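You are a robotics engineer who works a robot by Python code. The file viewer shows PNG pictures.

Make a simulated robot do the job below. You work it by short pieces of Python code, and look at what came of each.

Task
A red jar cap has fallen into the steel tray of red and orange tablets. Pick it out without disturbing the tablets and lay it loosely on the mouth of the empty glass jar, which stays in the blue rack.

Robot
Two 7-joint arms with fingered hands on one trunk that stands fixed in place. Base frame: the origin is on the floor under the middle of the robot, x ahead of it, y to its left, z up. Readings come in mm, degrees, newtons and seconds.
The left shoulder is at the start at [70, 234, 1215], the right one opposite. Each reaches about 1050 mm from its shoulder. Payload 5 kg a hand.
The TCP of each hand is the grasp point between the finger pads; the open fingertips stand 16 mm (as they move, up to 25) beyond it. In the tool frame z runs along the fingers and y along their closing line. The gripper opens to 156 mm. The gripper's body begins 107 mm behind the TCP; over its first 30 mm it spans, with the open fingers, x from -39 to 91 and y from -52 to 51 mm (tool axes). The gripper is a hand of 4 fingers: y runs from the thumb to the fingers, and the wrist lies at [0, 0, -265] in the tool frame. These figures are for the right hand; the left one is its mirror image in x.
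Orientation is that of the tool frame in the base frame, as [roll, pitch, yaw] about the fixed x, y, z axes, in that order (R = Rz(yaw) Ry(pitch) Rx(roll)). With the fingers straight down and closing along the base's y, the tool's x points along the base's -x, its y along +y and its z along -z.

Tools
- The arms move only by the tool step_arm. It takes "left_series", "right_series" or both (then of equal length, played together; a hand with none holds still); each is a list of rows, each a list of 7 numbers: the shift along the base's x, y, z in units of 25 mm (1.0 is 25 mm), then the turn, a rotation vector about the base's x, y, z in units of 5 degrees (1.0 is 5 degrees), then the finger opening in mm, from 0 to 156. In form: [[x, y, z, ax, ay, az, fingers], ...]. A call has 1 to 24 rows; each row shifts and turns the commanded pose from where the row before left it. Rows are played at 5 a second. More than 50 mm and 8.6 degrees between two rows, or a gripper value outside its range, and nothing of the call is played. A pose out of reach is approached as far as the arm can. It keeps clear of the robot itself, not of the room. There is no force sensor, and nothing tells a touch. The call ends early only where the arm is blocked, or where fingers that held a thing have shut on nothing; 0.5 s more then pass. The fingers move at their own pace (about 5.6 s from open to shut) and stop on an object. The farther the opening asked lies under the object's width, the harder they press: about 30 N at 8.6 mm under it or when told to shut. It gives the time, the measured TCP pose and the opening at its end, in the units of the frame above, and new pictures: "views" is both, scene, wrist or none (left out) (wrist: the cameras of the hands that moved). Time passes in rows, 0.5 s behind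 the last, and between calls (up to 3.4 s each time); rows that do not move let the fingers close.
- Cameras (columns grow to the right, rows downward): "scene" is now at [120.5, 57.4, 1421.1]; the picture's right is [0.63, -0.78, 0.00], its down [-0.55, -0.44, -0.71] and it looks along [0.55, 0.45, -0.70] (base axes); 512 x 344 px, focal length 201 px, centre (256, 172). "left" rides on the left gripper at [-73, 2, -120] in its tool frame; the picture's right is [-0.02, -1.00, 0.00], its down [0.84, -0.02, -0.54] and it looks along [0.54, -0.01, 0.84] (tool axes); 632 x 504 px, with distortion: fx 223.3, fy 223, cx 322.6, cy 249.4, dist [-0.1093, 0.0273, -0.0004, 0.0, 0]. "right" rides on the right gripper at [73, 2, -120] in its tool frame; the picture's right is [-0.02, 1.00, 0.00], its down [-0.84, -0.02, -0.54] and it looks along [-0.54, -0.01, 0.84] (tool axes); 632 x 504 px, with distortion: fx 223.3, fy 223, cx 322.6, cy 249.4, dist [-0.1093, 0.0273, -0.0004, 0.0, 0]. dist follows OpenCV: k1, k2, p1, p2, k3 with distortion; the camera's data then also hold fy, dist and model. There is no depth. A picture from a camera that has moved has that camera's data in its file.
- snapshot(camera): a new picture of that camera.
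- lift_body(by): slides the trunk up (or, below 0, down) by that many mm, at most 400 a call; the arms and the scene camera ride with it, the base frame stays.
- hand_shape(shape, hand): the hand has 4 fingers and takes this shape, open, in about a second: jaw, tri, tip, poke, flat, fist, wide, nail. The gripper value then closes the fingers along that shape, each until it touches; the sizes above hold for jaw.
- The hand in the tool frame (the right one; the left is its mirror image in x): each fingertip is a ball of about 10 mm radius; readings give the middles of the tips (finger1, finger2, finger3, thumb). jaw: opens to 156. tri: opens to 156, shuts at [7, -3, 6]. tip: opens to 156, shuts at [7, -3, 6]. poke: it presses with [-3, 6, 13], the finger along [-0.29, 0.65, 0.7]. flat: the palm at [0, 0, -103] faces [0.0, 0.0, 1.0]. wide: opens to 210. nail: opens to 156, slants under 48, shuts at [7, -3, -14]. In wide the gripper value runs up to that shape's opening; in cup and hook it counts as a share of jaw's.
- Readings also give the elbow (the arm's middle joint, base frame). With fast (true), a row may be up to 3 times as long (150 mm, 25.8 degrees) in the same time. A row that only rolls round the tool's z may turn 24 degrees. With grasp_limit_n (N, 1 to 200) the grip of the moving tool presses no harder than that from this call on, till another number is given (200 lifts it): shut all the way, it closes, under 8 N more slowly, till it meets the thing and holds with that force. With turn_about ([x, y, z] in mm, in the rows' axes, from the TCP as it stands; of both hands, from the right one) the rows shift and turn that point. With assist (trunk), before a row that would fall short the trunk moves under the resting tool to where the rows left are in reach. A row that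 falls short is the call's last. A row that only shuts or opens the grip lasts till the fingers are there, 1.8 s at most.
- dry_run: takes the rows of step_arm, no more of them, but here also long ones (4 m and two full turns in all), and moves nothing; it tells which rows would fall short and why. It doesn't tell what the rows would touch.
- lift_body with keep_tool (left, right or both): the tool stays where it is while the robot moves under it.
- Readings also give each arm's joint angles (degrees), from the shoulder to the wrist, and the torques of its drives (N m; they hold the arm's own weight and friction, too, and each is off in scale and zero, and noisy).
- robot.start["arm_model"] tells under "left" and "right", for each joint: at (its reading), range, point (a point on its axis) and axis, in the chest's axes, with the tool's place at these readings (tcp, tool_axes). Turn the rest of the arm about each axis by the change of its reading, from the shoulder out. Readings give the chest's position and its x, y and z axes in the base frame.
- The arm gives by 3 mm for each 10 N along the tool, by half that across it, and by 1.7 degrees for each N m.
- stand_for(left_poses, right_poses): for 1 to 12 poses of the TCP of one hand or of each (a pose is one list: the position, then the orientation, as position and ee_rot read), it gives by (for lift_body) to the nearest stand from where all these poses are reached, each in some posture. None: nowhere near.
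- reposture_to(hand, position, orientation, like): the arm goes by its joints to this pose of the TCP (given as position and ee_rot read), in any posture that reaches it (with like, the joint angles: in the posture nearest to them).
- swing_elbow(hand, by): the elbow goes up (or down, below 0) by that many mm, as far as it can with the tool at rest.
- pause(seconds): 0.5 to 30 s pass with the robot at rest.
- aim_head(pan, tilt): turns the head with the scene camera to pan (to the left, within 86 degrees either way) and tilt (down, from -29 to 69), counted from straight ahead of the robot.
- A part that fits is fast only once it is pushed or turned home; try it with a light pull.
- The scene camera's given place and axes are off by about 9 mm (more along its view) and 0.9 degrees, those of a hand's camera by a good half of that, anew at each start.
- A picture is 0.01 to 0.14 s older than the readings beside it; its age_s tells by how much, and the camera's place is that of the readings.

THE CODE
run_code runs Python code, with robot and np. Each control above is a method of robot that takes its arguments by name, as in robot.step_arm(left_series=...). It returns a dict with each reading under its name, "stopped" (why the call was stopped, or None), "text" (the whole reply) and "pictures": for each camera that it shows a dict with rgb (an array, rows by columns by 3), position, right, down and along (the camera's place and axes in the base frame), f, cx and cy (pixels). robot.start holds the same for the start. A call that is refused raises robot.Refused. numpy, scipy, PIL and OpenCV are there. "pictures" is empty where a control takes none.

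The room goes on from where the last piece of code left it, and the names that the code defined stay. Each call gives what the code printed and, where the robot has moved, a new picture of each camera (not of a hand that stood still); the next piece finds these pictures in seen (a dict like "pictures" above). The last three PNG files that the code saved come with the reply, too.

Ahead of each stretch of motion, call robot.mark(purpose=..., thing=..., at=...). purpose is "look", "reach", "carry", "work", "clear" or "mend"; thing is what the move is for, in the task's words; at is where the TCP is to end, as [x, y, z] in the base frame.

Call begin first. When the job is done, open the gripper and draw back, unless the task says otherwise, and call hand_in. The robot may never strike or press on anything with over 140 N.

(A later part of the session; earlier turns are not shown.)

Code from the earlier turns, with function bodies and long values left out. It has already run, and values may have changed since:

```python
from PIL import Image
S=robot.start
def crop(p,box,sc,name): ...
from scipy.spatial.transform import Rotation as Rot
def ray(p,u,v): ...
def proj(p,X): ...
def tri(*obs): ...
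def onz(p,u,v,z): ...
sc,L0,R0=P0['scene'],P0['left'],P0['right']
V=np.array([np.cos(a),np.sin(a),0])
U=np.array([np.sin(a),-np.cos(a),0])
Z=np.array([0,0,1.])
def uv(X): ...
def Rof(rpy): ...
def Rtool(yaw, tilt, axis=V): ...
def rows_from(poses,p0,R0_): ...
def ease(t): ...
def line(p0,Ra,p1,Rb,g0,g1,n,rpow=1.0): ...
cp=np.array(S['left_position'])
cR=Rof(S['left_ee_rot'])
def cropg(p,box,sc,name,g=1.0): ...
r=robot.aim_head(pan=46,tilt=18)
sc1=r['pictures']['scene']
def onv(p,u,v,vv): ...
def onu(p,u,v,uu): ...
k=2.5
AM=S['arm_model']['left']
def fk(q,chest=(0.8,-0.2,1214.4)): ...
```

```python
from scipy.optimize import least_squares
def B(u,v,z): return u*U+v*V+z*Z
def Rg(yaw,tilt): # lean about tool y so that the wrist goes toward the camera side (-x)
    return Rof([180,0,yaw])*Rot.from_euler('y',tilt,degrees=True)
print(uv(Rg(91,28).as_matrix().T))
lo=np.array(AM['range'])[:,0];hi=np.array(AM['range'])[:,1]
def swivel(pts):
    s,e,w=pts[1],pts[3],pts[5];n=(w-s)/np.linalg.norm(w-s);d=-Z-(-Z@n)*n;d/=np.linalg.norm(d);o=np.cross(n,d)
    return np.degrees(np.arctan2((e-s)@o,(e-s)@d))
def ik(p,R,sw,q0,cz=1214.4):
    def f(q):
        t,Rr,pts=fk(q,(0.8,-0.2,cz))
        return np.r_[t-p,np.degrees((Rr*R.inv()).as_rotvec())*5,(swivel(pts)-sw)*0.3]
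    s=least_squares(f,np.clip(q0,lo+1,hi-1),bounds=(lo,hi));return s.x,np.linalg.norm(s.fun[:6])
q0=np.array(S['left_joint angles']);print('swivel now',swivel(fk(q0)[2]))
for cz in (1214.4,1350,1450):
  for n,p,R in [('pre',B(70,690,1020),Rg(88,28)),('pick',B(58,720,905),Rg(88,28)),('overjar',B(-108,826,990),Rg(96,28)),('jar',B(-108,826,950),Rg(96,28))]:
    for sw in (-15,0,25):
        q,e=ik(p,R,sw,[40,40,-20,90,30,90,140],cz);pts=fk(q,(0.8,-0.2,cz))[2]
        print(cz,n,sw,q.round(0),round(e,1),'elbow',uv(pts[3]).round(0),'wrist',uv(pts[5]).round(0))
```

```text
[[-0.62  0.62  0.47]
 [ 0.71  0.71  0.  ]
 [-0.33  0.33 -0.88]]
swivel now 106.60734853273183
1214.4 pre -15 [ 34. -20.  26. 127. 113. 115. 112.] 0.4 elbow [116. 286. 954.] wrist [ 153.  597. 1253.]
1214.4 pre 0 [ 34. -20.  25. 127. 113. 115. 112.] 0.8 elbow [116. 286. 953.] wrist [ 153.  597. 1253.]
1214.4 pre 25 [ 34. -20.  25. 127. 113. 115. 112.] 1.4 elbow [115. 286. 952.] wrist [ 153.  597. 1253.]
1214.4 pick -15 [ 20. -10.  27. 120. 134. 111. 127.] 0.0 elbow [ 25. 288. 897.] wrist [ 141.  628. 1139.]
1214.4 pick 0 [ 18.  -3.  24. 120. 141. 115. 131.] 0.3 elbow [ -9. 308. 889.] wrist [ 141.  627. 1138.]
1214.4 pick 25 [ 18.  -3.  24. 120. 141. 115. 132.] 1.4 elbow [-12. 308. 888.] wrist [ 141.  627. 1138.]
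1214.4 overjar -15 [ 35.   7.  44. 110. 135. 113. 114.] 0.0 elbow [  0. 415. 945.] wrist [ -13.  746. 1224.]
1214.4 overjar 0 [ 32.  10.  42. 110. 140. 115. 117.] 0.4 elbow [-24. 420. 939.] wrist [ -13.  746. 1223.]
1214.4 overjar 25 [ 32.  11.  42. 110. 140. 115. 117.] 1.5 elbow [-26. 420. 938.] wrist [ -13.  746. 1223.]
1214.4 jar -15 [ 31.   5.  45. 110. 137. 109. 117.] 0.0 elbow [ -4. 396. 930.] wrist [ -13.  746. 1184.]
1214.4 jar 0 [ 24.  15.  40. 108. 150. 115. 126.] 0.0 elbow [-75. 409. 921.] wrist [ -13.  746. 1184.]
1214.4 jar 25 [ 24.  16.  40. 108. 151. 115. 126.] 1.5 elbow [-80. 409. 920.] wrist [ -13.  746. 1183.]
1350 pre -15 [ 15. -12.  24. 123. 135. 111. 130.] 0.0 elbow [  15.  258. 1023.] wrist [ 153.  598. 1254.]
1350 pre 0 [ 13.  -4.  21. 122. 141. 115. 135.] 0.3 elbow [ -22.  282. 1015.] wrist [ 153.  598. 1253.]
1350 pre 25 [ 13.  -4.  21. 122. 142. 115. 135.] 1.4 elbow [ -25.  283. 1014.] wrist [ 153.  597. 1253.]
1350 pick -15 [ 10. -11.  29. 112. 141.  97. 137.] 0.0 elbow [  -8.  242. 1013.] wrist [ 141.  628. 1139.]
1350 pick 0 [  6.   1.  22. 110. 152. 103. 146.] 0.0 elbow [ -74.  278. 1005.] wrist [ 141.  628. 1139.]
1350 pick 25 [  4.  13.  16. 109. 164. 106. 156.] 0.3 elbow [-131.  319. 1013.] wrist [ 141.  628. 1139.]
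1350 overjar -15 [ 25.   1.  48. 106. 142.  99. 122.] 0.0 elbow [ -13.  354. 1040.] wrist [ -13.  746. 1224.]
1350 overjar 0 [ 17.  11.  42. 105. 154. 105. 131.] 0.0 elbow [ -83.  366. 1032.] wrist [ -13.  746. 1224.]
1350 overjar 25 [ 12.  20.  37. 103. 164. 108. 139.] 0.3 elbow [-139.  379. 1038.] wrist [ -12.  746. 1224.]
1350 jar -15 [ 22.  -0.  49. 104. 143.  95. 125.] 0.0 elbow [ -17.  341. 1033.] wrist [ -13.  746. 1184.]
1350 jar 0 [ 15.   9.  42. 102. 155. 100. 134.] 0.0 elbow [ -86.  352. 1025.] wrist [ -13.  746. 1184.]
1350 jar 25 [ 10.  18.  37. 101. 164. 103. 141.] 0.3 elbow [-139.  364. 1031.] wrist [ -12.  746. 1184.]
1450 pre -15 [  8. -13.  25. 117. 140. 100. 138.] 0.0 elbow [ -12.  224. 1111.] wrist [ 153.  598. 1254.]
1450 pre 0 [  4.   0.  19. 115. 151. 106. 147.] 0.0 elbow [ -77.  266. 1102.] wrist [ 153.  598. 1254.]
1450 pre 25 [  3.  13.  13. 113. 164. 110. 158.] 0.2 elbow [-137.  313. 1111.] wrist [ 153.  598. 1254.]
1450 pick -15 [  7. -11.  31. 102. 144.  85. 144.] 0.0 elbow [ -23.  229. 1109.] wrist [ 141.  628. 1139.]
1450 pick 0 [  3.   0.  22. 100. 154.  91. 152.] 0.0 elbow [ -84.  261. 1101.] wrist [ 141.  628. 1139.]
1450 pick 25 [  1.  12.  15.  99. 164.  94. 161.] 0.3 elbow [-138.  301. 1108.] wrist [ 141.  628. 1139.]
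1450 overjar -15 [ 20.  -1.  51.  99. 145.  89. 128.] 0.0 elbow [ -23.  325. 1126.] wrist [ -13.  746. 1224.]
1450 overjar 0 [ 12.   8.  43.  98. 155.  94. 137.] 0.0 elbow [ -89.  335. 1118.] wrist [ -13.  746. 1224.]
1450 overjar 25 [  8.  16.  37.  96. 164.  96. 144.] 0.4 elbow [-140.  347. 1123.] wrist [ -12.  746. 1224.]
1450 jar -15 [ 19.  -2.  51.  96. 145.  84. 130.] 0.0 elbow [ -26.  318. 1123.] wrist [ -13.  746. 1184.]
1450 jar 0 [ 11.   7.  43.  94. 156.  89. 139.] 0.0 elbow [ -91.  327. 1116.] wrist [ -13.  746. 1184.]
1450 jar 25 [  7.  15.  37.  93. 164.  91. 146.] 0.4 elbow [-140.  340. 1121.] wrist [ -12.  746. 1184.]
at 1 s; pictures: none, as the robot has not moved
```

```python
print([uv(onz(L0,*q,1127)).round(0) for q in [(98,93),(60,80),(30,66),(0,50)]])
BOX={'sidetop':([-800,550,1112],[-128,1100,1130]),'leg':([-190,550,0],[-130,610,1120]),'pbase':([-282,608,1127],[-128,655,1152]),'pillar':([-205,635,1127],[-126,655,1530]),'pillar2':([-205,890,1127],[-126,950,1530]),'top':([-202,622,1525],[-128,960,1552]),'beam':([-130,745,1535],[68,810,1565]),'ring':([-25,720,1443],[75,830,1540]),'table':([-135,520,820],[900,1000,850])}
def dbox(P,b):
    l,h=map(np.array,b);return np.linalg.norm(np.maximum(0,np.maximum(l-P,P-h)),axis=1)
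def spheres(q,cz,g=156):
    t,R,pts=fk(q,(0.8,-0.2,cz));out=[]
    def seg(n,a,b,r,k=12):
        for s in np.linspace(0,1,k): out.append((n,a+(b-a)*s,r))
    seg('upper',pts[1],pts[3],55);seg('elbow',pts[3],pts[4],58,5);seg('fore',pts[4],pts[5],42,16);seg('wrist',pts[5],pts[5],62,1)
    T=lambda x:t+R.apply(x)
    seg('neck',pts[5],T([0,0,-170]),36,4);seg('palm',T([0,0,-150]),T([0,0,-125]),52,2);seg('cam',T([-75,2,-125]),T([-75,2,-125]),24,1)
    for sx in(-22,22):
        for sy in(-1,1): seg('finger',T([sx,sy*38,-100]),T([sx,sy*(g/2+10),6]),13,6)
    return out
def clear(q,cz,g=156,skip=()):
    sp=[s for s in spheres(q,cz,g) if s[0] not in skip];P=uv(np.array([s[1] for s in sp]));r=np.array([s[2] for s in sp]);res=[]
    for n,b in BOX.items():
        d=dbox(P,b)-r;i=d.argmin();res.append((int(d[i]),n,sp[i][0]))
    return sorted(res)[:3]
print('start',clear(q0,1214.4))
for cz in (1100,1214.4,1400):
  for yaw,q7 in ((96,150),(176,-120)):
    for sw in (110,130,150,165):
        q,e=ik(B(-108,826,960),Rg(yaw,30),sw,[110,110,-60,90,-30,60,q7],cz);pts=fk(q,(0.8,-0.2,cz))[2]
        print(cz,yaw,sw,round(swivel(pts)),q.round(0),round(e,1),'elbow',uv(pts[3]).round(0),clear(q,cz,40))
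```

```text
[array([-127.,  702., 1127.]), array([-137.,  721., 1127.]), array([-142.,  734., 1127.]), array([-145.,  745., 1127.])]
start [(12, 'pbase', 'finger'), (14, 'pillar', 'finger'), (33, 'sidetop', 'finger')]
1100 96 110 154 [ -9. 147. -28.  91. -55.  60. 172.] 23.2 elbow [-200.  415. 1378.] [(-23, 'pillar', 'fore'), (15, 'sidetop', 'palm'), (67, 'pillar2', 'palm')]
1100 96 130 154 [ -9. 147. -28.  91. -55.  60. 172.] 23.2 elbow [-200.  416. 1378.] [(-23, 'pillar', 'fore'), (16, 'sidetop', 'palm'), (67, 'pillar2', 'palm')]
1100 96 150 154 [ -9. 147. -28.  91. -55.  60. 172.] 23.2 elbow [-199.  416. 1378.] [(-23, 'pillar', 'fore'), (16, 'sidetop', 'palm'), (67, 'pillar2', 'palm')]
1100 96 165 154 [ -9. 147. -28.  91. -55.  60. 172.] 23.2 elbow [-199.  416. 1378.] [(-23, 'pillar', 'fore'), (16, 'sidetop', 'palm'), (67, 'pillar2', 'palm')]
1100 176 110 114 [ -47.  118.   32.   50.  -77.  115. -119.] 0.2 elbow [-211.  539. 1203.] [(-58, 'pillar', 'elbow'), (-1, 'pbase', 'elbow'), (16, 'sidetop', 'elbow')]
1100 176 130 130 [ -40.  127.    9.   51.  -61.  108. -122.] 0.0 elbow [-188.  531. 1242.] [(-56, 'pillar', 'elbow'), (28, 'sidetop', 'palm'), (33, 'pillar2', 'palm')]
1100 176 150 150 [ -39.  137.  -13.   53.  -41.  101. -127.] 0.0 elbow [-147.  519. 1278.] [(-55, 'pillar', 'elbow'), (28, 'sidetop', 'palm'), (33, 'pillar2', 'palm')]
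1100 176 165 165 [ -40.  146.  -26.   55.  -27.   96. -132.] 0.0 elbow [-110.  511. 1296.] [(-30, 'pillar', 'elbow'), (28, 'sidetop', 'palm'), (33, 'pillar2', 'palm')]
1214.4 96 110 163 [-23. 147. -32.  92. -48.  45. 172.] 34.7 elbow [-157.  459. 1467.] [(-23, 'pillar', 'fore'), (9, 'sidetop', 'palm'), (58, 'pillar2', 'palm')]
1214.4 96 130 163 [-23. 147. -32.  92. -48.  45. 172.] 34.7 elbow [-157.  459. 1467.] [(-23, 'pillar', 'fore'), (9, 'sidetop', 'palm'), (58, 'pillar2', 'palm')]
1214.4 96 150 163 [-23. 147. -32.  92. -48.  45. 172.] 34.7 elbow [-156.  459. 1467.] [(-23, 'pillar', 'fore'), (9, 'sidetop', 'palm'), (58, 'pillar2', 'palm')]
1214.4 96 165 163 [-23. 147. -32.  92. -48.  45. 172.] 34.7 elbow [-156.  459. 1467.] [(-23, 'pillar', 'fore'), (9, 'sidetop', 'palm'), (58, 'pillar2', 'palm')]
1214.4 176 110 110 [ 114.   67. -132.   51.  -83.  108. -116.] 0.0 elbow [-218.  550. 1260.] [(-58, 'pillar', 'elbow'), (28, 'sidetop', 'palm'), (33, 'pillar2', 'palm')]
1214.4 176 130 118 [ 121.   64. -147.   52.  -74.  105. -116.] 0.3 elbow [-208.  550. 1281.] [(-58, 'pillar', 'elbow'), (28, 'sidetop', 'palm'), (33, 'pillar2', 'palm')]
1214.4 176 150 118 [ 121.   63. -147.   51.  -74.  105. -116.] 0.7 elbow [-207.  550. 1281.] [(-58, 'pillar', 'elbow'), (28, 'sidetop', 'palm'), (33, 'pillar2', 'palm')]
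1214.4 176 165 118 [ 121.   63. -147.   51.  -74.  105. -116.] 1.1 elbow [-207.  550. 1281.] [(-58, 'pillar', 'elbow'), (29, 'sidetop', 'palm'), (34, 'pillar2', 'palm')]
1400 96 110 55 [  -5.   49.   17.   92. -161.   97.  172.] 1.8 elbow [-289.  420. 1174.] [(-40, 'pillar', 'fore'), (-14, 'pbase', 'fore'), (-12, 'sidetop', 'elbow')]
1400 96 130 55 [  -5.   49.   17.   92. -161.   97.  172.] 2.5 elbow [-290.  421. 1175.] [(-41, 'pillar', 'fore'), (-13, 'pbase', 'fore'), (-12, 'sidetop', 'elbow')]
1400 96 150 55 [  -5.   49.   17.   92. -161.   97.  172.] 3.2 elbow [-291.  421. 1176.] [(-41, 'pillar', 'fore'), (-13, 'pbase', 'fore'), (-11, 'sidetop', 'elbow')]
1400 96 165 56 [  -5.   49.   17.   92. -161.   97.  172.] 3.7 elbow [-291.  422. 1176.] [(-42, 'pillar', 'fore'), (-12, 'pbase', 'fore'), (-10, 'sidetop', 'elbow')]
1400 176 110 110 [  77.   62. -104.   39.  -88.   96. -117.] 0.0 elbow [-181.  559. 1347.] [(-55, 'pillar', 'elbow'), (28, 'sidetop', 'palm'), (33, 'pillar2', 'palm')]
1400 176 130 130 [  93.   57. -142.   41.  -63.   88. -118.] 0.0 elbow [-158.  566. 1385.] [(-54, 'pillar', 'elbow'), (28, 'sidetop', 'palm'), (33, 'pillar2', 'palm')]
1400 176 150 133 [  95.   56. -147.   41.  -59.   87. -119.] 0.3 elbow [-153.  567. 1390.] [(-55, 'pillar', 'elbow'), (28, 'sidetop', 'palm'), (33, 'pillar2', 'palm')]
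1400 176 165 133 [  95.   56. -147.   41.  -59.   87. -119.] 0.5 elbow [-153.  567. 1390.] [(-55, 'pillar', 'elbow'), (28, 'sidetop', 'palm'), (33, 'pillar2', 'palm')]
at 1 s; pictures: none, as the robot has not moved
```

```python
cz=1400
for n,p,R in [('look',B(90,640,1060),Rg(91,25)),('pre',B(70,700,980),Rg(88,30)),('pick',B(58,720,905),Rg(88,30)),('overjar',B(-108,826,990),Rg(96,30)),('jar',B(-108,826,950),Rg(96,30))]:
    for sw in (-15,0,20):
        q,e=ik(p,R,sw,[10,0,30,100,-40,-90,-40],cz);pts=fk(q,(0.8,-0.2,cz))[2]
        print(cz,n,sw,q.round(0),round(e,1),'elbow',pts[3].round(0),clear(q,cz,45))
def simpath(qa,qb,cz,g=60,show=True):
    ch=(0.8,-0.2,cz);a=fk(qa,ch)[0];b=fk(qb,ch)[0];mx=0;cl=[]
    for s in np.linspace(0,1,11):
        q=qa+(qb-qa)*s;t,R,pts=fk(q,ch);w=np.clip((t-a)@(b-a)/((b-a)@(b-a)),0,1);dev=np.linalg.norm(t-a-w*(b-a));mx=max(mx,dev);c=clear(q,cz,g);cl.append(c[0])
        if show: print(round(s,1),uv(t).round(0),'z',uv(R.as_matrix()[:,2]),'wrist',uv(pts[5]).round(0),'dev',int(dev),c[:2])
    return int(mx),min(cl)
qa,e=ik(B(60,480,1250),Rg(165,10),100,q0,cz);print(qa,e)
qb,e=ik(B(90,640,1060),Rg(91,25),-5,[10,0,30,100,-40,-90,-40],cz);print(qb,e)
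simpath(qa,qb,cz)
```

```text
1400 look -15 [  12.  -13.    6.  113.  -43. -115.  -25.] 0.0 elbow [ 175.  160. 1071.] [(169, 'leg', 'finger'), (171, 'ring', 'wrist'), (172, 'sidetop', 'finger')]
1400 look 0 [  12.  -12.    6.  113.  -43. -115.  -24.] 0.6 elbow [ 174.  162. 1070.] [(169, 'leg', 'finger'), (172, 'ring', 'wrist'), (172, 'sidetop', 'finger')]
1400 look 20 [  12.  -12.    6.  113.  -43. -115.  -24.] 1.3 elbow [ 173.  163. 1070.] [(169, 'leg', 'finger'), (172, 'ring', 'wrist'), (172, 'sidetop', 'finger')]
1400 pre -15 [ 10. -11.  12. 103. -42. -99. -24.] 0.0 elbow [ 161.  174. 1064.] [(100, 'table', 'finger'), (168, 'leg', 'finger'), (178, 'sidetop', 'finger')]
1400 pre 0 [   6.    2.    3.  105.  -29. -106.  -15.] 0.0 elbow [ 142.  247. 1055.] [(100, 'table', 'finger'), (168, 'leg', 'finger'), (176, 'sidetop', 'elbow')]
1400 pre 20 [   4.   19.   -7.  108.  -11. -111.    0.] 0.0 elbow [ 127.  347. 1071.] [(100, 'table', 'finger'), (103, 'leg', 'elbow'), (104, 'sidetop', 'elbow')]
1400 pick -15 [  8. -10.  15.  95. -40. -90. -21.] 0.0 elbow [ 152.  180. 1061.] [(25, 'table', 'finger'), (169, 'leg', 'finger'), (196, 'sidetop', 'palm')]
1400 pick 0 [  4.   2.   5.  97. -29. -96. -12.] 0.0 elbow [ 130.  247. 1053.] [(25, 'table', 'finger'), (166, 'leg', 'fore'), (168, 'sidetop', 'fore')]
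1400 pick 20 [   2.   18.   -6.   99.  -12. -101.    1.] 0.0 elbow [ 114.  341. 1067.] [(25, 'table', 'finger'), (102, 'leg', 'elbow'), (110, 'sidetop', 'elbow')]
1400 overjar -15 [ 21.   0.  34.  92. -38. -93. -36.] 0.0 elbow [ 222.  254. 1082.] [(17, 'sidetop', 'palm'), (74, 'pillar2', 'palm'), (83, 'pillar', 'fore')]
1400 overjar 0 [ 14.  10.  25.  94. -25. -98. -27.] 0.0 elbow [ 180.  309. 1073.] [(17, 'sidetop', 'palm'), (57, 'leg', 'fore'), (62, 'pbase', 'fore')]
1400 overjar 20 [   5.   24.   15.   97.   -8. -102.  -14.] 0.0 elbow [ 131.  386. 1088.] [(0, 'sidetop', 'fore'), (2, 'leg', 'fore'), (21, 'pbase', 'fore')]
1400 jar -15 [ 19.  -0.  35.  89. -37. -88. -33.] 0.0 elbow [ 212.  250. 1077.] [(31, 'sidetop', 'palm'), (70, 'table', 'finger'), (82, 'pillar', 'fore')]
1400 jar 0 [ 12.   9.  26.  91. -25. -94. -25.] 0.0 elbow [ 171.  303. 1069.] [(31, 'sidetop', 'palm'), (56, 'leg', 'fore'), (61, 'pbase', 'fore')]
1400 jar 20 [  4.  23.  15.  93.  -8. -98. -12.] 0.0 elbow [ 124.  378. 1083.] [(3, 'leg', 'fore'), (3, 'sidetop', 'fore'), (23, 'pbase', 'fore')]
[ -0.84 103.56  11.92 125.01 -68.86 100.33 -67.94] 1.7979292523574678e-13
[  12.06  -12.4     5.92  112.87  -43.18 -115.    -24.54] 0.38737781831823914
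0.0 [  60.  480. 1250.] z [-0.15 -0.08 -0.98] wrist [ 100.  502. 1511.] dev 0 [(34, 'top', 'elbow'), (44, 'pillar', 'elbow')]
0.1 [ 181.  473. 1265.] z [ 0.37 -0.2  -0.91] wrist [  82.  527. 1505.] dev 122 [(31, 'pillar', 'elbow'), (53, 'top', 'elbow')]
0.2 [ 276.  489. 1341.] z [ 0.79 -0.23 -0.57] wrist [  67.  549. 1492.] dev 234 [(26, 'pillar', 'elbow'), (83, 'top', 'fore')]
0.3 [ 318.  540. 1444.] z [ 0.99 -0.11 -0.11] wrist [  56.  569. 1473.] dev 328 [(29, 'pillar', 'elbow'), (88, 'ring', 'wrist')]
0.4 [ 299.  624. 1532.] z [0.94 0.15 0.32] wrist [  51.  585. 1448.] dev 396 [(39, 'pillar', 'elbow'), (62, 'sidetop', 'elbow')]
0.5 [ 233.  723. 1565.] z [0.68 0.48 0.55] wrist [  52.  596. 1419.] dev 433 [(28, 'ring', 'cam'), (30, 'sidetop', 'elbow')]
0.6 [ 148.  811. 1525.] z [0.33 0.79 0.51] wrist [  61.  601. 1389.] dev 439 [(-18, 'ring', 'palm'), (14, 'sidetop', 'elbow')]
0.7 [  77.  858. 1420.] z [-0.    0.97  0.23] wrist [  78.  601. 1360.] dev 398 [(-4, 'ring', 'finger'), (51, 'sidetop', 'elbow')]
0.8 [  43.  846. 1279.] z [-0.23  0.95 -0.21] wrist [ 102.  594. 1334.] dev 301 [(82, 'ring', 'palm'), (112, 'sidetop', 'elbow')]
0.9 [  51.  768. 1146.] z [-0.31  0.71 -0.63] wrist [ 133.  580. 1313.] dev 159 [(122, 'sidetop', 'finger'), (137, 'ring', 'wrist')]
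1.0 [  90.  640. 1060.] z [-0.3   0.3  -0.91] wrist [ 169.  561. 1300.] dev 0 [(163, 'leg', 'finger'), (167, 'sidetop', 'finger')]
at 1 s; pictures: none, as the robot has not moved
```

```python
from scipy.optimize import minimize
import time
AX=np.array(AM['axis']);AX=AX/np.linalg.norm(AX,axis=1)[:,None];PT=np.array(AM['point'])
KS=[np.array([[0,-x[2],x[1]],[x[2],0,-x[0]],[-x[1],x[0],0]]) for x in AX]
def fkv(Q,cz):
    N=len(Q);R=np.tile(np.eye(3),(N,1,1));t=np.tile([0.8,-0.2,cz],(N,1));pts=[]
    for i in range(7):
        pts.append(R@PT[i]+t);th=np.radians(Q[:,i]-AM['at'][i])[:,None,None]
        Ri=np.eye(3)+np.sin(th)*KS[i]+(1-np.cos(th))*(KS[i]@KS[i])
        t=t+np.einsum('nij,nj->ni',R,PT[i]-Ri@PT[i]);R=R@Ri
    return R@np.array(AM['tcp'])+t,R@np.array(AM['tool_axes']).T,np.stack(pts,1)
def sphv(Q,cz,g=70):
    t,R,p=fkv(Q,cz);C=[];r=[];nm=[]
    def seg(n,a,b,rr,k):
        for s in np.linspace(0,1,k): C.append(a+(b-a)*s);r.append(rr);nm.append(n)
    T=lambda x:t+R@np.array(x,float)
    seg('upper',(p[:,1]+p[:,3])/2,p[:,3],55,3);seg('elbow',p[:,3],p[:,4],58,4);seg('fore',p[:,4],p[:,5],42,9);seg('wrist',p[:,5],p[:,5],62,1)
    seg('palm',T([0,0,-190]),T([0,0,-125]),52,3);seg('cam',T([-75,2,-125]),T([-75,2,-125]),24,1)
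    for sx in(-22,22):
        for sy in(-1,1): seg('finger',T([sx,sy*50,-60]),T([sx,sy*(g/2+10),6]),13,2)
    return np.stack(C,1),np.array(r),nm,t
def dseg(P,a,b):
    a=np.array(a,float);b=np.array(b,float);w=np.clip((P-a)@(b-a)/((b-a)@(b-a)),0,1);return np.linalg.norm(P-a-w[...,None]*(b-a),axis=-1)
def clv(Q,cz,g=70):
    C,r,nm,t=sphv(Q,cz,g);P=uv(C);room=[]
    for n,(l,h) in BOX.items(): room.append(np.linalg.norm(np.maximum(0,np.maximum(np.array(l)-P,P-np.array(h))),axis=-1)-r)
    dz=cz-1214.4
    me=[dseg(C,[0,0,0],[0,0,cz+250])-150-r,dseg(C,[616,23,1125+dz],[616,23,1390+dz])-100-r]
    return np.array(room),np.array(me),t
def dev(t): return dseg(t,t[0],t[-1]).max()
cz=1380
for pa in (B(20,480,1170),B(80,490,1150)):
  qa,e=ik(pa,Rg(180,0),100,q0,cz)
  qb,e=ik(B(95,660,1010),Rg(91,30),-10,[10,0,30,100,-40,-90,-40],cz)
  s=np.linspace(0,1,11)[:,None]
  def cost(qm,show=False):
    Q=np.r_[qa+(qm-qa)*s,qm+(qb-qm)*s];room,me,t=clv(Q,cz)
    L=np.linalg.norm(np.diff(t,axis=0),axis=1).sum();J=np.linalg.norm(qm-qa)+np.linalg.norm(qb-qm)
    d1,d2=dev(t[:11]),dev(t[11:]);sk=max(min(t[0,2],t[10,2])-t[:11,2].min(),min(t[11,2],t[-1,2])-t[11:,2].min())
    if show: print('L',int(L),'J',int(J),'room',room.min().round(),'self',me.min().round(),'dev',int(d1),int(d2),'sink',int(sk));print(uv(t[::2]).round(0))
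    return L+J+0.1*(np.maximum(0,70-room.min(axis=(0,2)))**2).sum()+0.1*(np.maximum(0,40-me.min(axis=(0,2)))**2).sum()+max(0,sk-25)**2
  res=minimize(cost,np.array([-20,50,10,120,-50,0,-50.]),bounds=list(zip(lo+5,hi-5)))
  print(qa.round(),res.x.round(),qb.round());cost(res.x,True)
```

```text
[ 58. 110. -52. 137. -77.  87. -60.] [-26.  87. -54. 126. -77. -92. -33.] [  10.   -7.    3.  108.  -41. -111.  -18.]
L 840 J 325 room 67.0 self 36.0 dev 212 131 sink 0
[[  20.  480. 1170.]
 [ 148.  469. 1106.]
 [ 233.  466. 1077.]
 [ 251.  490. 1064.]
 [ 187.  526. 1052.]
 [  48.  534. 1048.]
 [  71.  570. 1074.]
 [  81.  639. 1121.]
 [  62.  689. 1136.]
 [  46.  707. 1107.]
 [  65.  687. 1044.]]
[ 17. 101. -15. 131. -80.  85. -53.] [-25.  99. -59. 139. -71. -94. -33.] [  10.   -7.    3.  108.  -41. -111.  -18.]
L 844 J 327 room 52.0 self 36.0 dev 203 148 sink 25
[[  80.  490. 1150.]
 [ 177.  441. 1080.]
 [ 237.  417. 1058.]
 [ 240.  437. 1058.]
 [ 172.  481. 1063.]
 [  39.  509. 1081.]
 [  66.  543. 1103.]
 [  88.  615. 1147.]
 [  73.  675. 1165.]
 [  50.  706. 1133.]
 [  64.  690. 1055.]]
at 1 s; pictures: none, as the robot has not moved
```

```python
out=[]
for czz in (950,1080,1214):
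  for yaw in (90,105,120):
    for tilt in (33,45):
      for sw in (110,135,160):
        q,e=ik(B(-108,826,960),Rg(yaw,tilt),sw,[20,135,-35,100,-55,60,-150],czz)
        if e<3: out.append((clear(q,czz,40)[0],czz,yaw,tilt,round(swivel(fk(q,(0.8,-0.2,czz))[2])),q.round().tolist()))
for o in sorted(out,reverse=True)[:8]: print(o)
poses=[(B(80,600,1080),Rg(130,15),60),(B(58,720,905),Rg(91,33),40),(B(-108,826,960),Rg(95,33),40)]
print(robot.dry_run(left_series=rows_from(poses,cp,cR))['text'])
print(robot.stand_for(left_poses=[[*map(float,p),*map(float,R.as_euler('xyz',degrees=True))] for p,R,g in poses[1:]])['text'])
```

```text
((23, 'pillar', 'fore'), 1080, 90, 45, 151, [-7.0, 147.0, -21.0, 102.0, -83.0, 63.0, -167.0])
((22, 'pillar', 'fore'), 950, 105, 45, 147, [-6.0, 147.0, -12.0, 86.0, -76.0, 85.0, -171.0])
((21, 'pillar', 'fore'), 1080, 105, 45, 153, [-15.0, 147.0, -16.0, 93.0, -76.0, 73.0, -160.0])
((17, 'pillar', 'fore'), 950, 120, 45, 148, [-15.0, 147.0, -9.0, 76.0, -72.0, 95.0, -164.0])
((12, 'pillar', 'elbow'), 1214, 90, 45, 160, [-24.0, 147.0, -20.0, 102.0, -88.0, 53.0, -152.0])
((9, 'pillar', 'elbow'), 1214, 120, 45, 160, [-38.0, 146.0, -13.0, 83.0, -69.0, 71.0, -145.0])
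((6, 'pillar', 'elbow'), 1214, 105, 45, 160, [-31.0, 146.0, -16.0, 93.0, -78.0, 62.0, -148.0])
((3, 'pillar', 'elbow'), 1080, 120, 45, 155, [-24.0, 147.0, -14.0, 83.0, -69.0, 82.0, -154.0])
every row is in reach
left fingertips at the last pose, as now bent (base frame): [[585.0, 662.0, 943.0], [581.0, 699.0, 967.0], [406.0, 683.0, 967.0], [409.0, 646.0, 943.0]]
by: 0.0
at 1 s; pictures: scene
```

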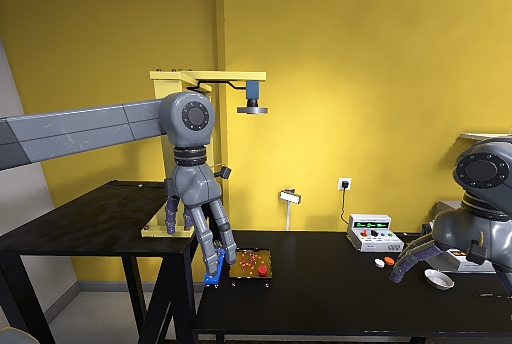

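```python
t0=fk(q0)[0];pre=B(85,690,990)
s=np.linspace(0,1,15)[:,None]
def cost2(x,cz,show=False):
    qa,qb=x[:7],x[7:];Q=qa+(qb-qa)*s;room,me,t=clv(Q,cz);_,R,p=fkv(np.array([qa,qb]),cz)
    L=np.linalg.norm(np.diff(t,axis=0),axis=1).sum()+np.linalg.norm(t[0]-t0)+np.linalg.norm(pre-t[-1])
    J=np.linalg.norm(qa-qs)+np.linalg.norm(qb-qa)+np.linalg.norm(qpre-qb)
    d=dev(t);sk=min(t[0,2],t[-1,2])-t[:,2].min();sa,sb=swivel(p[0]),swivel(p[1])
    if show:
        print('L',int(L),'J',int(J),'room',room.min().round(),'self',me.min().round(),'dev',int(d),'sink',int(sk),'sw',int(sa),int(sb));print(qa.round(),qb.round());print(np.c_[uv(t[::2]).round(0)]);print('z',uv(R[:,:,2]),'x',uv(R[:,:,0]))
    return L+J+0.1*(np.maximum(0,75-room.min(axis=(0,2)))**2).sum()+0.1*(np.maximum(0,40-me.min(axis=(0,2)))**2).sum()+max(0,sk-25)**2+max(0,d-150)**2+(sa-100)**2+max(0,sb+5)**2+max(0,20-qa[5])**2+max(0,qb[5]+35)**2+max(0,qa[3]-132)**2
sol={}
for cz in (1214.4,1380):
    qs,e=ik(t0,cR,100,q0,cz);qpre,e=ik(pre,Rg(91,33),-10,[10,0,30,100,-40,-90,-40],cz)
    res=minimize(cost2,np.r_[-10,90,-10,120,-60,25,-60,0,0,10,110,-40,-70,-30.],args=(cz,),bounds=list(zip(lo+5,hi-5))*2)
    print(cz);cost2(res.x,cz,True);sol[cz]=res.x
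```

```text
1214.4
L 933 J 379 room 62.0 self 35.0 dev 17 sink 10 sw 92 -4
[-61.  76.   4. 129. -43.  18. -53.] [-58.  23. -23. 139. -55. -34. -45.]
[[188. 340. 799.]
 [192. 350. 793.]
 [195. 359. 790.]
 [196. 368. 789.]
 [197. 375. 790.]
 [195. 381. 794.]
 [193. 386. 800.]
 [188. 390. 808.]]
z [[ 0.78 -0.35 -0.52]
 [ 0.65  0.54 -0.53]] x [[ 0.16 -0.7   0.7 ]
 [ 0.55  0.16  0.82]]
1380
L 562 J 435 room 67.0 self 40.0 dev 20 sink 8 sw 94 -5
[ -61.   87.   35.  135. -140.   42.  -49.] [ -46.    3.   -2.  118. -116.  -34.  -41.]
[[ 184.  528.  981.]
 [ 180.  529.  973.]
 [ 182.  531.  975.]
 [ 183.  539.  984.]
 [ 180.  550.  996.]
 [ 170.  561. 1006.]
 [ 154.  567. 1009.]
 [ 138.  563. 1005.]]
z [[ 0.54  0.33 -0.78]
 [ 0.35  0.94 -0.02]] x [[-0.73 -0.28 -0.62]
 [ 0.9  -0.33  0.29]]
at 1 s; pictures: none, as the robot has not moved
```

```python
def plan(qa,qb,cz,K,init=None,room_m=75,show=True):
    s=np.linspace(0,1,9)[:,None]
    def cost(x,show=False):
        W=np.r_[[qa],x.reshape(K,7),[qb]];Q=np.concatenate([W[i]+(W[i+1]-W[i])*s for i in range(K+1)]);room,me,t=clv(Q,cz)
        L=np.sqrt((np.diff(t,axis=0)**2).sum(1)+1).sum();J=np.linalg.norm(np.diff(W,axis=0),axis=1)
        ts=t.reshape(K+1,9,3);d=np.array([dev(a) for a in ts]);sk=np.array([min(a[0,2],a[-1,2])-a[:,2].min() for a in ts])
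        if show:
            print('L',int(L),'J',J.round(),'room',room.min().round(),'self',me.min().round(),'dev',d.round(),'sink',sk.round());print(W.round());print(uv(ts[:,::2]).round(0).astype(int).tolist());print('sw',[round(swivel(p)) for p in fkv(W,cz)[2]])
        return L+J.sum()+0.1*(np.maximum(0,room_m-room.min(axis=(0,2)))**2).sum()+0.1*(np.maximum(0,40-me.min(axis=(0,2)))**2).sum()+(np.maximum(0,sk-20)**2).sum()+(np.maximum(0,d-120)**2).sum()
    x0=np.array([qa+(qb-qa)*(i+1)/(K+1)+np.array([-40,0,0,0,0,0,0]) for i in range(K)]).ravel() if init is None else init
    res=minimize(cost,x0,bounds=list(zip(lo+8,hi-8))*K,options=dict(maxfun=9000));cost(res.x,show);return res.x.reshape(K,7)
cz=1400
qa,e=ik(B(10,520,1165),Rg(180,0),100,q0,cz)
qb,e=ik(B(95,670,1000),Rg(91,33),-10,[10,0,30,100,-40,-90,-40],cz)
for K in (2,3):
    t_=time.time();W=plan(qa,qb,cz,K);print(time.time()-t_)
```

```text
L 524 J [175. 103.  64.] room 70.0 self 33.0 dev [63. 48. 39.] sink [15.  0.  0.]
[[  58.  110.  -57.  132.  -81.   84.  -66.]
 [ -27.  122.  -46.  136.  -66.  -66.  -47.]
 [ -21.   26.  -30.  124.  -56.  -89.  -30.]
 [   8.   -8.    3.  104.  -43. -106.  -15.]]
[[[10, 520, 1165], [96, 514, 1097], [144, 519, 1063], [144, 538, 1055], [96, 555, 1070]], [[96, 555, 1070], [128, 567, 1081], [136, 584, 1084], [130, 591, 1067], [125, 573, 1029]], [[125, 573, 1029], [107, 629, 1042], [89, 664, 1040], [82, 678, 1025], [95, 670, 1000]]]
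sw [100, 154, 18, -10]
1.0401432514190674
L 445 J [145.  67.  65.  53.] room 70.0 self 33.0 dev [22. 33. 32. 29.] sink [4. 0. 0. 0.]
[[  58.  110.  -57.  132.  -81.   84.  -66.]
 [ -13.  130.  -46.  136.  -68.  -38.  -47.]
 [ -20.   78.  -47.  128.  -60.  -78.  -38.]
 [ -14.   22.  -28.  117.  -54.  -95.  -25.]
 [   8.   -8.    3.  104.  -43. -106.  -15.]]
[[[10, 520, 1165], [68, 524, 1110], [107, 535, 1079], [124, 550, 1066], [120, 562, 1070]], [[120, 562, 1070], [144, 566, 1074], [150, 574, 1074], [140, 581, 1065], [118, 578, 1044]], [[118, 578, 1044], [130, 596, 1055], [131, 610, 1055], [125, 615, 1044], [119, 605, 1020]], [[119, 605, 1020], [105, 644, 1031], [93, 667, 1031], [88, 676, 1019], [95, 670, 1000]]]
sw [100, 149, 87, 18, -10]
3.597412109375
at 1 s; pictures: none, as the robot has not moved
```

```python
def show(r,full=False):
    global last
    last=r
    for k in ('stopped','clock','left_position','left_ee_rot','left_gripper_width','left_fingertips','left_joint angles','left_joint torques','chest position'):
        print(k,r.get(k))
    q=np.array(r['left_joint angles']);c=r['chest position'][2]
    print('uv',uv(r['left_position']),'elbow',uv(r['left_elbow']),'sw',round(swivel(fk(q)[2])),clear(q,c,r['left_gripper_width']))
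pa=B(20,515,1165)
robot.mark(purpose="reach",thing="red jar cap",at=pa.tolist())
r=robot.hand_shape(shape='tip',hand='left');show(r)
cp=np.array(r['left_position']);cR=Rof(r['left_ee_rot'])
rows=rows_from(line(cp,cR,pa,Rg(180,0),70,70,6),cp,cR)
r=robot.step_arm(left_series=rows);show(r)
```

```text
stopped None
clock 2.2
left_position [311.7, 434.7, 1182.1]
left_ee_rot [180.0, 0.0, 179.9]
left_gripper_width 155.8
left_fingertips [[-21.6, 88.3, 6.2], [21.8, 87.5, 5.6], [23.0, -88.0, 6.2], [-21.6, -88.1, 6.2]]
left_joint angles [55.4, 132.7, -35.3, 122.9, -55.7, 98.8, -85.9]
left_joint torques [1.4, 9.81, 11.42, -8.24, 1.14, -0.04, -0.19]
chest position [0.7, -0.2, 1214.4]
uv [ -77.75  529.22 1182.1 ] elbow [-422.43  295.35 1362.8 ] sw 107 [(11, 'pbase', 'finger'), (14, 'pillar', 'finger'), (33, 'sidetop', 'finger')]
stopped None
clock 3.9
left_position [371.5, 356.4, 1164.7]
left_ee_rot [180.0, -0.1, 179.9]
left_gripper_width 74.1
left_fingertips [[-22.4, 44.7, 5.7], [21.8, 45.5, 5.8], [22.6, -44.5, 7.2], [-22.3, -47.5, 6.9]]
left_joint angles [35.5, 123.3, -16.2, 123.1, -54.9, 93.7, -70.8]
left_joint torques [6.83, 12.12, 11.39, -8.44, 1.14, -0.14, -0.24]
chest position [0.6, -0.0, 1214.0]
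uv [  19.66  514.44 1164.7 ] elbow [-380.37  375.17 1383.4 ] sw 112 [(92, 'sidetop', 'finger'), (97, 'leg', 'finger'), (105, 'pillar', 'fore')]
at 4 s; pictures: scene, left
```

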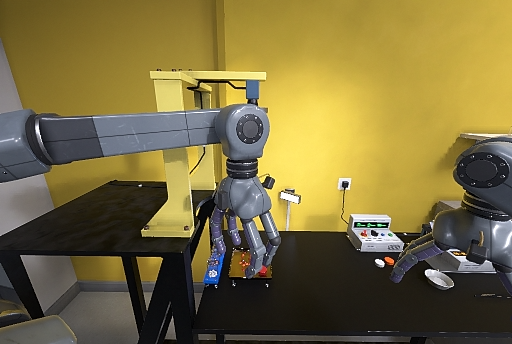

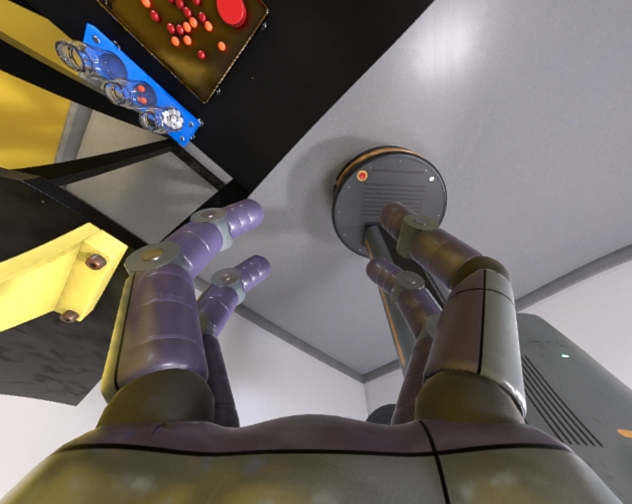

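```python
L1=seen['left'];sc2=seen['scene'];rA=last
print(last['text'])
cropg(L1,(45,10,215,155),7,'a.png',0.85)
cropg(L1,(100,0,290,125),6,'b.png',0.8)
```

```text
clock: 3.9
left_position: [371.5, 356.4, 1164.7]
left_ee_rot: [180.0, -0.1, 179.9]
left_gripper_width: 74.1
left_shape: tip
left_fingertips: [[-22.4, 44.7, 5.7], [21.8, 45.5, 5.8], [22.6, -44.5, 7.2], [-22.3, -47.5, 6.9]]
left_joint angles: [35.5, 123.3, -16.2, 123.1, -54.9, 93.7, -70.8]
left_joint torques: [6.83, 12.12, 11.39, -8.44, 1.14, -0.14, -0.24]
left_elbow: [-13.0, 534.1, 1383.4]
right_position: [616.0, 23.3, 1125.0]
right_ee_rot: [-180.0, 0.0, -180.0]
right_gripper_width: 156.1
right_shape: jaw
right_fingertips: [[21.9, 86.5, 6.0], [-22.1, 87.5, 5.7], [-22.1, -86.8, 5.8], [21.6, -86.3, 5.9]]
right_joint angles: [86.8, 18.3, -63.9, 93.3, 88.2, -115.2, -16.2]
right_joint torques: [36.01, 0.18, 11.54, 3.05, -0.2, 0.26, -0.2]
right_elbow: [412.3, -315.4, 1209.3]
left joints allow a turn about the tool's z of: [110.0, -250.0]
trunk travel left (down, up): [-600.0, 340.0]
chest position: [0.6, -0.0, 1214.0]
chest axes: [[1.0, 0.0001, 0.0], [-0.0001, 1.0, -0.0003], [0.0, 0.0003, 1.0]]
head pan, tilt: [46.0, 18.0]
at 4 s; pictures: a.png, b.png
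```

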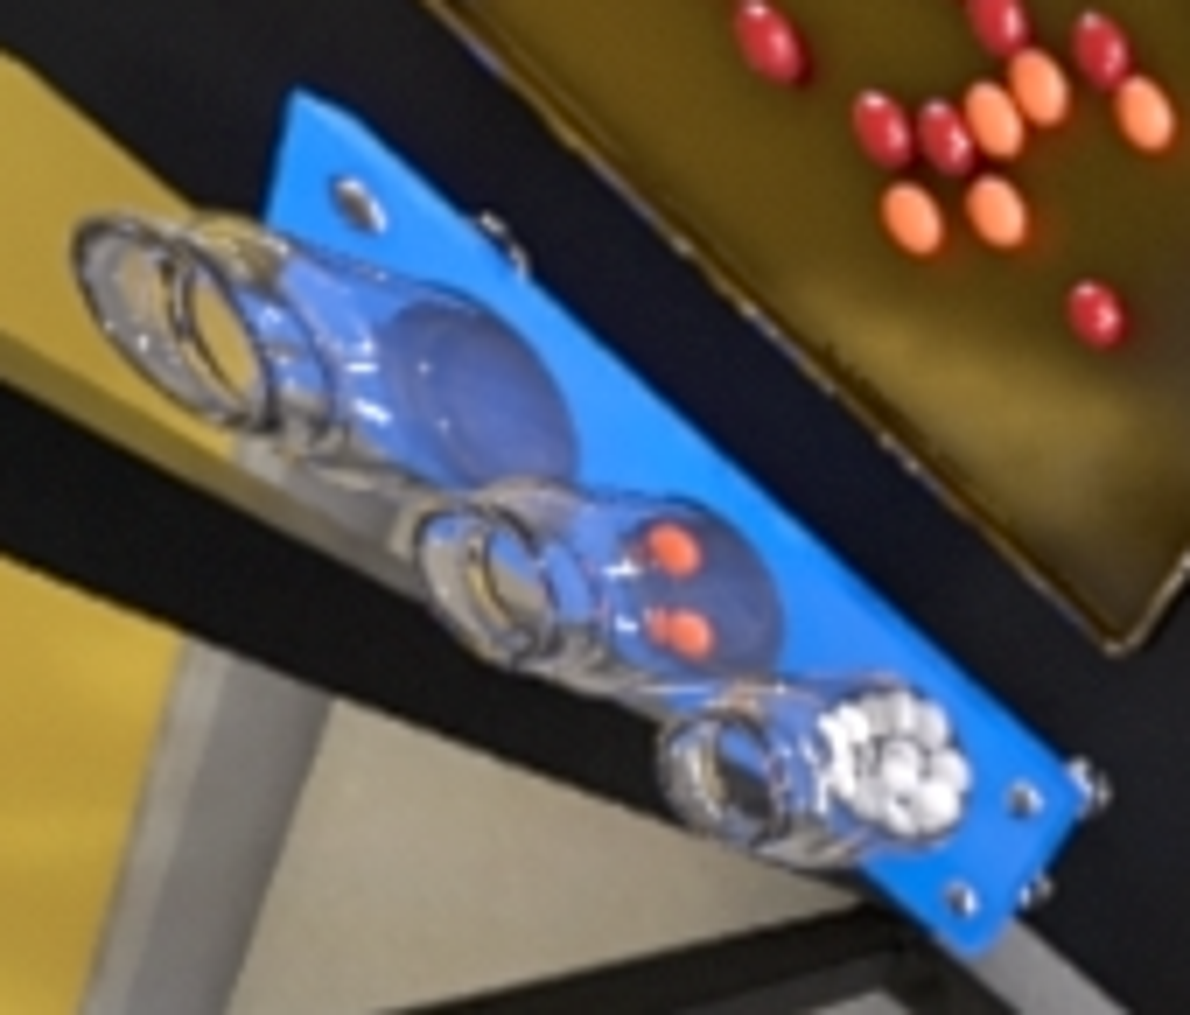

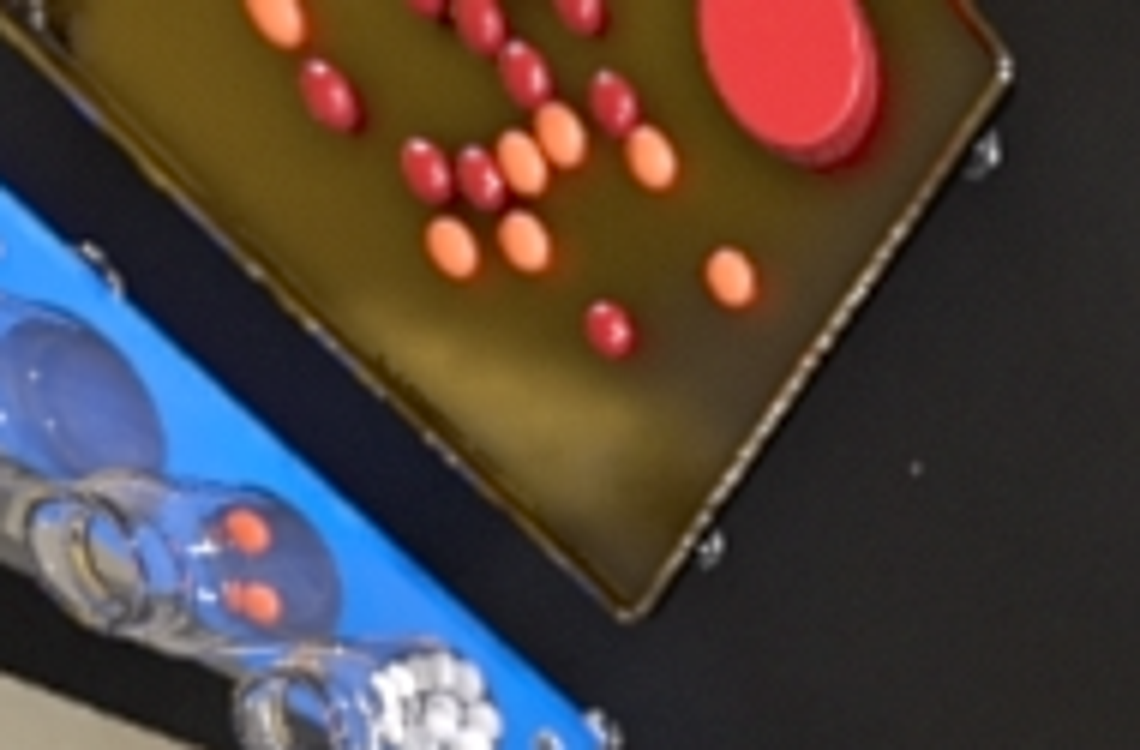

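```python
def C(p,x0,y0,s):
    return lambda X,Y:(p,x0+X/s-0.5,y0+Y/s-0.5)
l0=C(L0,100,0,5);l1a=C(L1,45,10,7);l1b=C(L1,100,0,6)
def T_(n,*o):
    X,e=tri(*o);print(n,uv(X).round(1),e);return X
T_('tray NL',l0(782,278),l1b(628,618))
T_('red tablet',l0(778,12),l1b(610,328))
T_('screw1',l0(683,405),l1a(1022,800))
T_('screw2',l0(626,485),l1a(960,900))
T_('jar1',l0(492,346),l1a(720,775))
T_('jar2',l0(324,180),l1a(488,585))
T_('jar3 edge',l0(155,52),l1a(245,430))
for z in (950,960,970): print('jar3',uv(onz(*l1a(175,322),z)))
print('NR',uv(onz(*l1b(1008,68),903)),'cap',uv(onz(*l1b(785,50),908)),uv(onz(*l1b(700,25),908)),uv(onz(*l1b(868,85),908)),uv(onz(*l1b(815,153),908)))
r=robot.dry_run(left_series=[[0,0,0,0,0,0,34]]);print(r['text'])
```

```text
tray NL [-42.2 699.9 909.4] [1.5, 1.5]
red tablet [  2.9 740.5 895.1] [1.5, 1.5]
screw1 [-90.4 708.  889.2] [1.3, 1.3]
screw2 [-121.9  709.5  886.4] [1.3, 1.3]
jar1 [-105.8  736.7  946. ] [1.4, 1.4]
jar2 [-105.   783.5  947.6] [0.8, 0.8]
jar3 edge [-112.3  821.4  946.6] [1.5, 1.5]
jar3 [-102.36  831.21  950.  ]
jar3 [-97.14 823.31 960.  ]
jar3 [-91.92 815.42 970.  ]
NR [103.19 699.8  903.  ] cap [ 72.13 733.28 908.  ] [ 62.8  747.97 908.  ] [ 79.94 717.67 908.  ] [ 63.02 719.55 908.  ]
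every row is in reach
left fingertips at the last pose, as now bent (base frame): [[394.0, 401.0, 1159.0], [350.0, 401.0, 1159.0], [350.0, 311.0, 1158.0], [394.0, 308.0, 1158.0]]
at 4 s; pictures: scene
```

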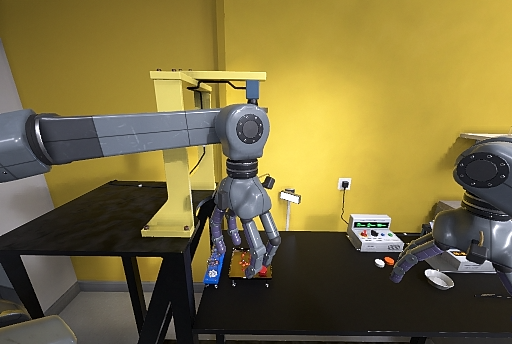

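```python
qA=np.array(rA['left_joint angles']);tA,RA,_=fk(qA,(0.8,-0.2,1214))
for cz in (1400,1460,1520):
    qa,e=ik(tA,RA,110,qA,cz);print(cz,clear(qa,cz,74))
    qb,e=ik(B(100,690,990),Rg(91,28),-12,[10,0,30,100,-40,-90,-40],cz)
    for K in (1,2): W=plan(qa,qb,cz,K)
    for sw in (-15,0):
        q,e=ik(B(-104,830,975),Rg(95,33),sw,qb,cz);print('  jar',q.round(),clear(q,cz,40,skip=('palm','finger')))
```

```text
1400 [(92, 'sidetop', 'finger'), (93, 'pillar', 'fore'), (94, 'top', 'fore')]
L 950 J [163. 123.] room 61.0 self 38.0 dev [121. 121.] sink [0. 0.]
[[  36.  116.  -39.  132.  -75.   76.  -65.]
 [ -33.   68.  -46.  130.  -74.  -62.  -41.]
 [  12.   -8.    7.  101.  -39. -106.  -18.]]
[[[21, 514, 1164], [160, 452, 1075], [245, 400, 1039], [250, 399, 1017], [151, 416, 979]], [[151, 416, 979], [170, 596, 1065], [112, 713, 1108], [63, 744, 1071], [100, 690, 990]]]
sw [110, 52, -12]
L 565 J [151. 106.  69.] room 72.0 self 39.0 dev [62. 55. 41.] sink [18.  0.  0.]
[[  36.  116.  -39.  132.  -75.   76.  -65.]
 [ -23.  121.  -48.  135.  -69.  -62.  -45.]
 [ -20.   22.  -31.  120.  -62.  -88.  -28.]
 [  12.   -8.    7.  101.  -39. -106.  -18.]]
[[[21, 514, 1164], [103, 511, 1096], [150, 515, 1061], [151, 531, 1054], [105, 551, 1071]], [[105, 551, 1071], [144, 562, 1084], [156, 579, 1087], [148, 586, 1068], [141, 565, 1026]], [[141, 565, 1026], [117, 634, 1037], [94, 677, 1035], [85, 695, 1017], [100, 690, 990]]]
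sw [110, 151, 13, -12]
  jar [ 20.  -1.  34.  91. -40. -88. -34.] [(57, 'sidetop', 'neck'), (91, 'pillar', 'wrist'), (94, 'pbase', 'fore')]
  jar [ 12.   9.  24.  92. -28. -94. -26.] [(57, 'sidetop', 'neck'), (63, 'leg', 'fore'), (70, 'pbase', 'fore')]
1460 [(76, 'top', 'elbow'), (86, 'pillar', 'fore'), (92, 'sidetop', 'finger')]
L 921 J [156. 119.] room 57.0 self 34.0 dev [121. 121.] sink [0. 0.]
[[ 31. 112. -43. 132. -82.  70. -63.]
 [-33.  63. -46. 121. -80. -60. -36.]
 [  9.  -8.   8.  97. -38. -99. -13.]]
[[[21, 514, 1164], [154, 454, 1085], [235, 410, 1051], [236, 411, 1027], [139, 420, 989]], [[139, 420, 989], [163, 601, 1069], [112, 717, 1107], [66, 746, 1070], [100, 690, 990]]]
sw [110, 51, -12]
L 574 J [130. 105.  75.] room 72.0 self 34.0 dev [46. 77. 62.] sink [17.  0.  0.]
[[ 31. 112. -43. 132. -82.  70. -63.]
 [-17. 122. -53. 134. -75. -48. -43.]
 [-16.  33. -39. 106. -67. -91. -26.]
 [  9.  -8.   8.  97. -38. -99. -13.]]
[[[21, 514, 1164], [77, 503, 1108], [109, 502, 1079], [112, 515, 1074], [82, 534, 1091]], [[82, 534, 1091], [133, 568, 1104], [147, 601, 1105], [135, 614, 1078], [117, 587, 1026]], [[117, 587, 1026], [108, 656, 1051], [91, 697, 1053], [83, 708, 1029], [100, 690, 990]]]
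sw [110, 153, 29, -12]
  jar [ 18.  -2.  35.  85. -40. -82. -30.] [(57, 'sidetop', 'neck'), (90, 'pillar', 'fore'), (93, 'pbase', 'fore')]
  jar [ 10.   8.  25.  87. -28. -87. -22.] [(57, 'sidetop', 'neck'), (63, 'leg', 'fore'), (69, 'pbase', 'fore')]
1520 [(57, 'top', 'elbow'), (70, 'pillar', 'elbow'), (92, 'sidetop', 'finger')]
L 890 J [149. 115.] room 47.0 self 30.0 dev [121. 121.] sink [0. 0.]
[[ 24. 108. -44. 130. -89.  65. -60.]
 [-32.  59. -48. 113. -82. -60. -32.]
 [  7.  -8.   8.  91. -37. -92.  -9.]]
[[[21, 514, 1164], [148, 452, 1093], [224, 417, 1064], [221, 420, 1038], [125, 423, 1001]], [[125, 423, 1001], [155, 604, 1072], [111, 719, 1107], [69, 748, 1069], [100, 690, 990]]]
sw [110, 50, -12]
L 587 J [107. 117.  80.] room 58.0 self 30.0 dev [48. 97. 79.] sink [20.  0.  0.]
[[ 24. 108. -44. 130. -89.  65. -60.]
 [-10. 128. -58. 134. -76. -31. -46.]
 [-12.  39. -45.  96. -66. -90. -24.]
 [  7.  -8.   8.  91. -37. -92.  -9.]]
[[[21, 514, 1164], [45, 499, 1126], [58, 496, 1108], [55, 510, 1108], [36, 535, 1126]], [[36, 535, 1126], [111, 585, 1132], [138, 630, 1129], [124, 649, 1098], [96, 615, 1037]], [[96, 615, 1037], [104, 678, 1066], [93, 715, 1067], [86, 720, 1039], [100, 690, 990]]]
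sw [110, 156, 43, -12]
  jar [ 16.  -1.  36.  78. -40. -75. -26.] [(57, 'sidetop', 'neck'), (88, 'pillar', 'fore'), (94, 'pbase', 'fore')]
  jar [ 10.   7.  25.  80. -29. -80. -18.] [(57, 'sidetop', 'neck'), (71, 'leg', 'fore'), (71, 'pbase', 'fore')]
at 4 s; pictures: none, as the robot has not moved
```

```python
robot.mark(purpose="reach",thing="red jar cap",at=rA['left_position'])
r=robot.lift_body(by=186,keep_tool='left');show(r)
cz=r['chest position'][2];qa=np.array(r['left_joint angles'])
qb,e=ik(B(100,690,990),Rg(91,30),-14,[10,0,30,100,-40,-90,-40],cz)
W=plan(qa,qb,cz,2)
print(fk(qa,(0.8,-0.2,cz))[0])
```

```text
stopped None
clock 7.3
left_position [371.7, 356.5, 1164.4]
left_ee_rot [180.0, 0.0, 179.9]
left_gripper_width 68.8
left_fingertips [[-21.8, 44.3, 5.7], [22.3, 43.9, 5.8], [22.3, -43.8, 5.7], [-22.3, -43.6, 7.4]]
left_joint angles [30.9, 119.0, -36.3, 132.4, -72.4, 72.4, -66.6]
left_joint torques [8.07, 14.27, 12.02, -4.36, 1.18, 0.06, -0.25]
chest position [0.6, 0.3, 1401.7]
uv [  19.73  514.65 1164.4 ] elbow [-374.42  408.3  1545.4 ] sw 114 [(92, 'top', 'fore'), (94, 'pillar', 'fore'), (94, 'sidetop', 'finger')]
L 569 J [147. 105.  69.] room 72.0 self 33.0 dev [65. 56. 49.] sink [20.  0.  0.]
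[[  31.  119.  -36.  132.  -72.   72.  -67.]
 [ -22.  123.  -48.  136.  -67.  -62.  -48.]
 [ -20.   26.  -29.  124.  -53.  -88.  -34.]
 [  12.  -10.    8.  100.  -43. -103.  -18.]]
[[[21, 514, 1164], [101, 513, 1098], [146, 520, 1065], [147, 540, 1060], [101, 562, 1079]], [[101, 562, 1079], [141, 572, 1090], [153, 591, 1093], [145, 599, 1072], [136, 580, 1025]], [[136, 580, 1025], [115, 646, 1042], [93, 686, 1041], [84, 701, 1021], [100, 690, 990]]]
sw [114, 152, 18, -14]
[ 372.37  355.23 1163.87]
at 7 s; pictures: scene, right, left
```

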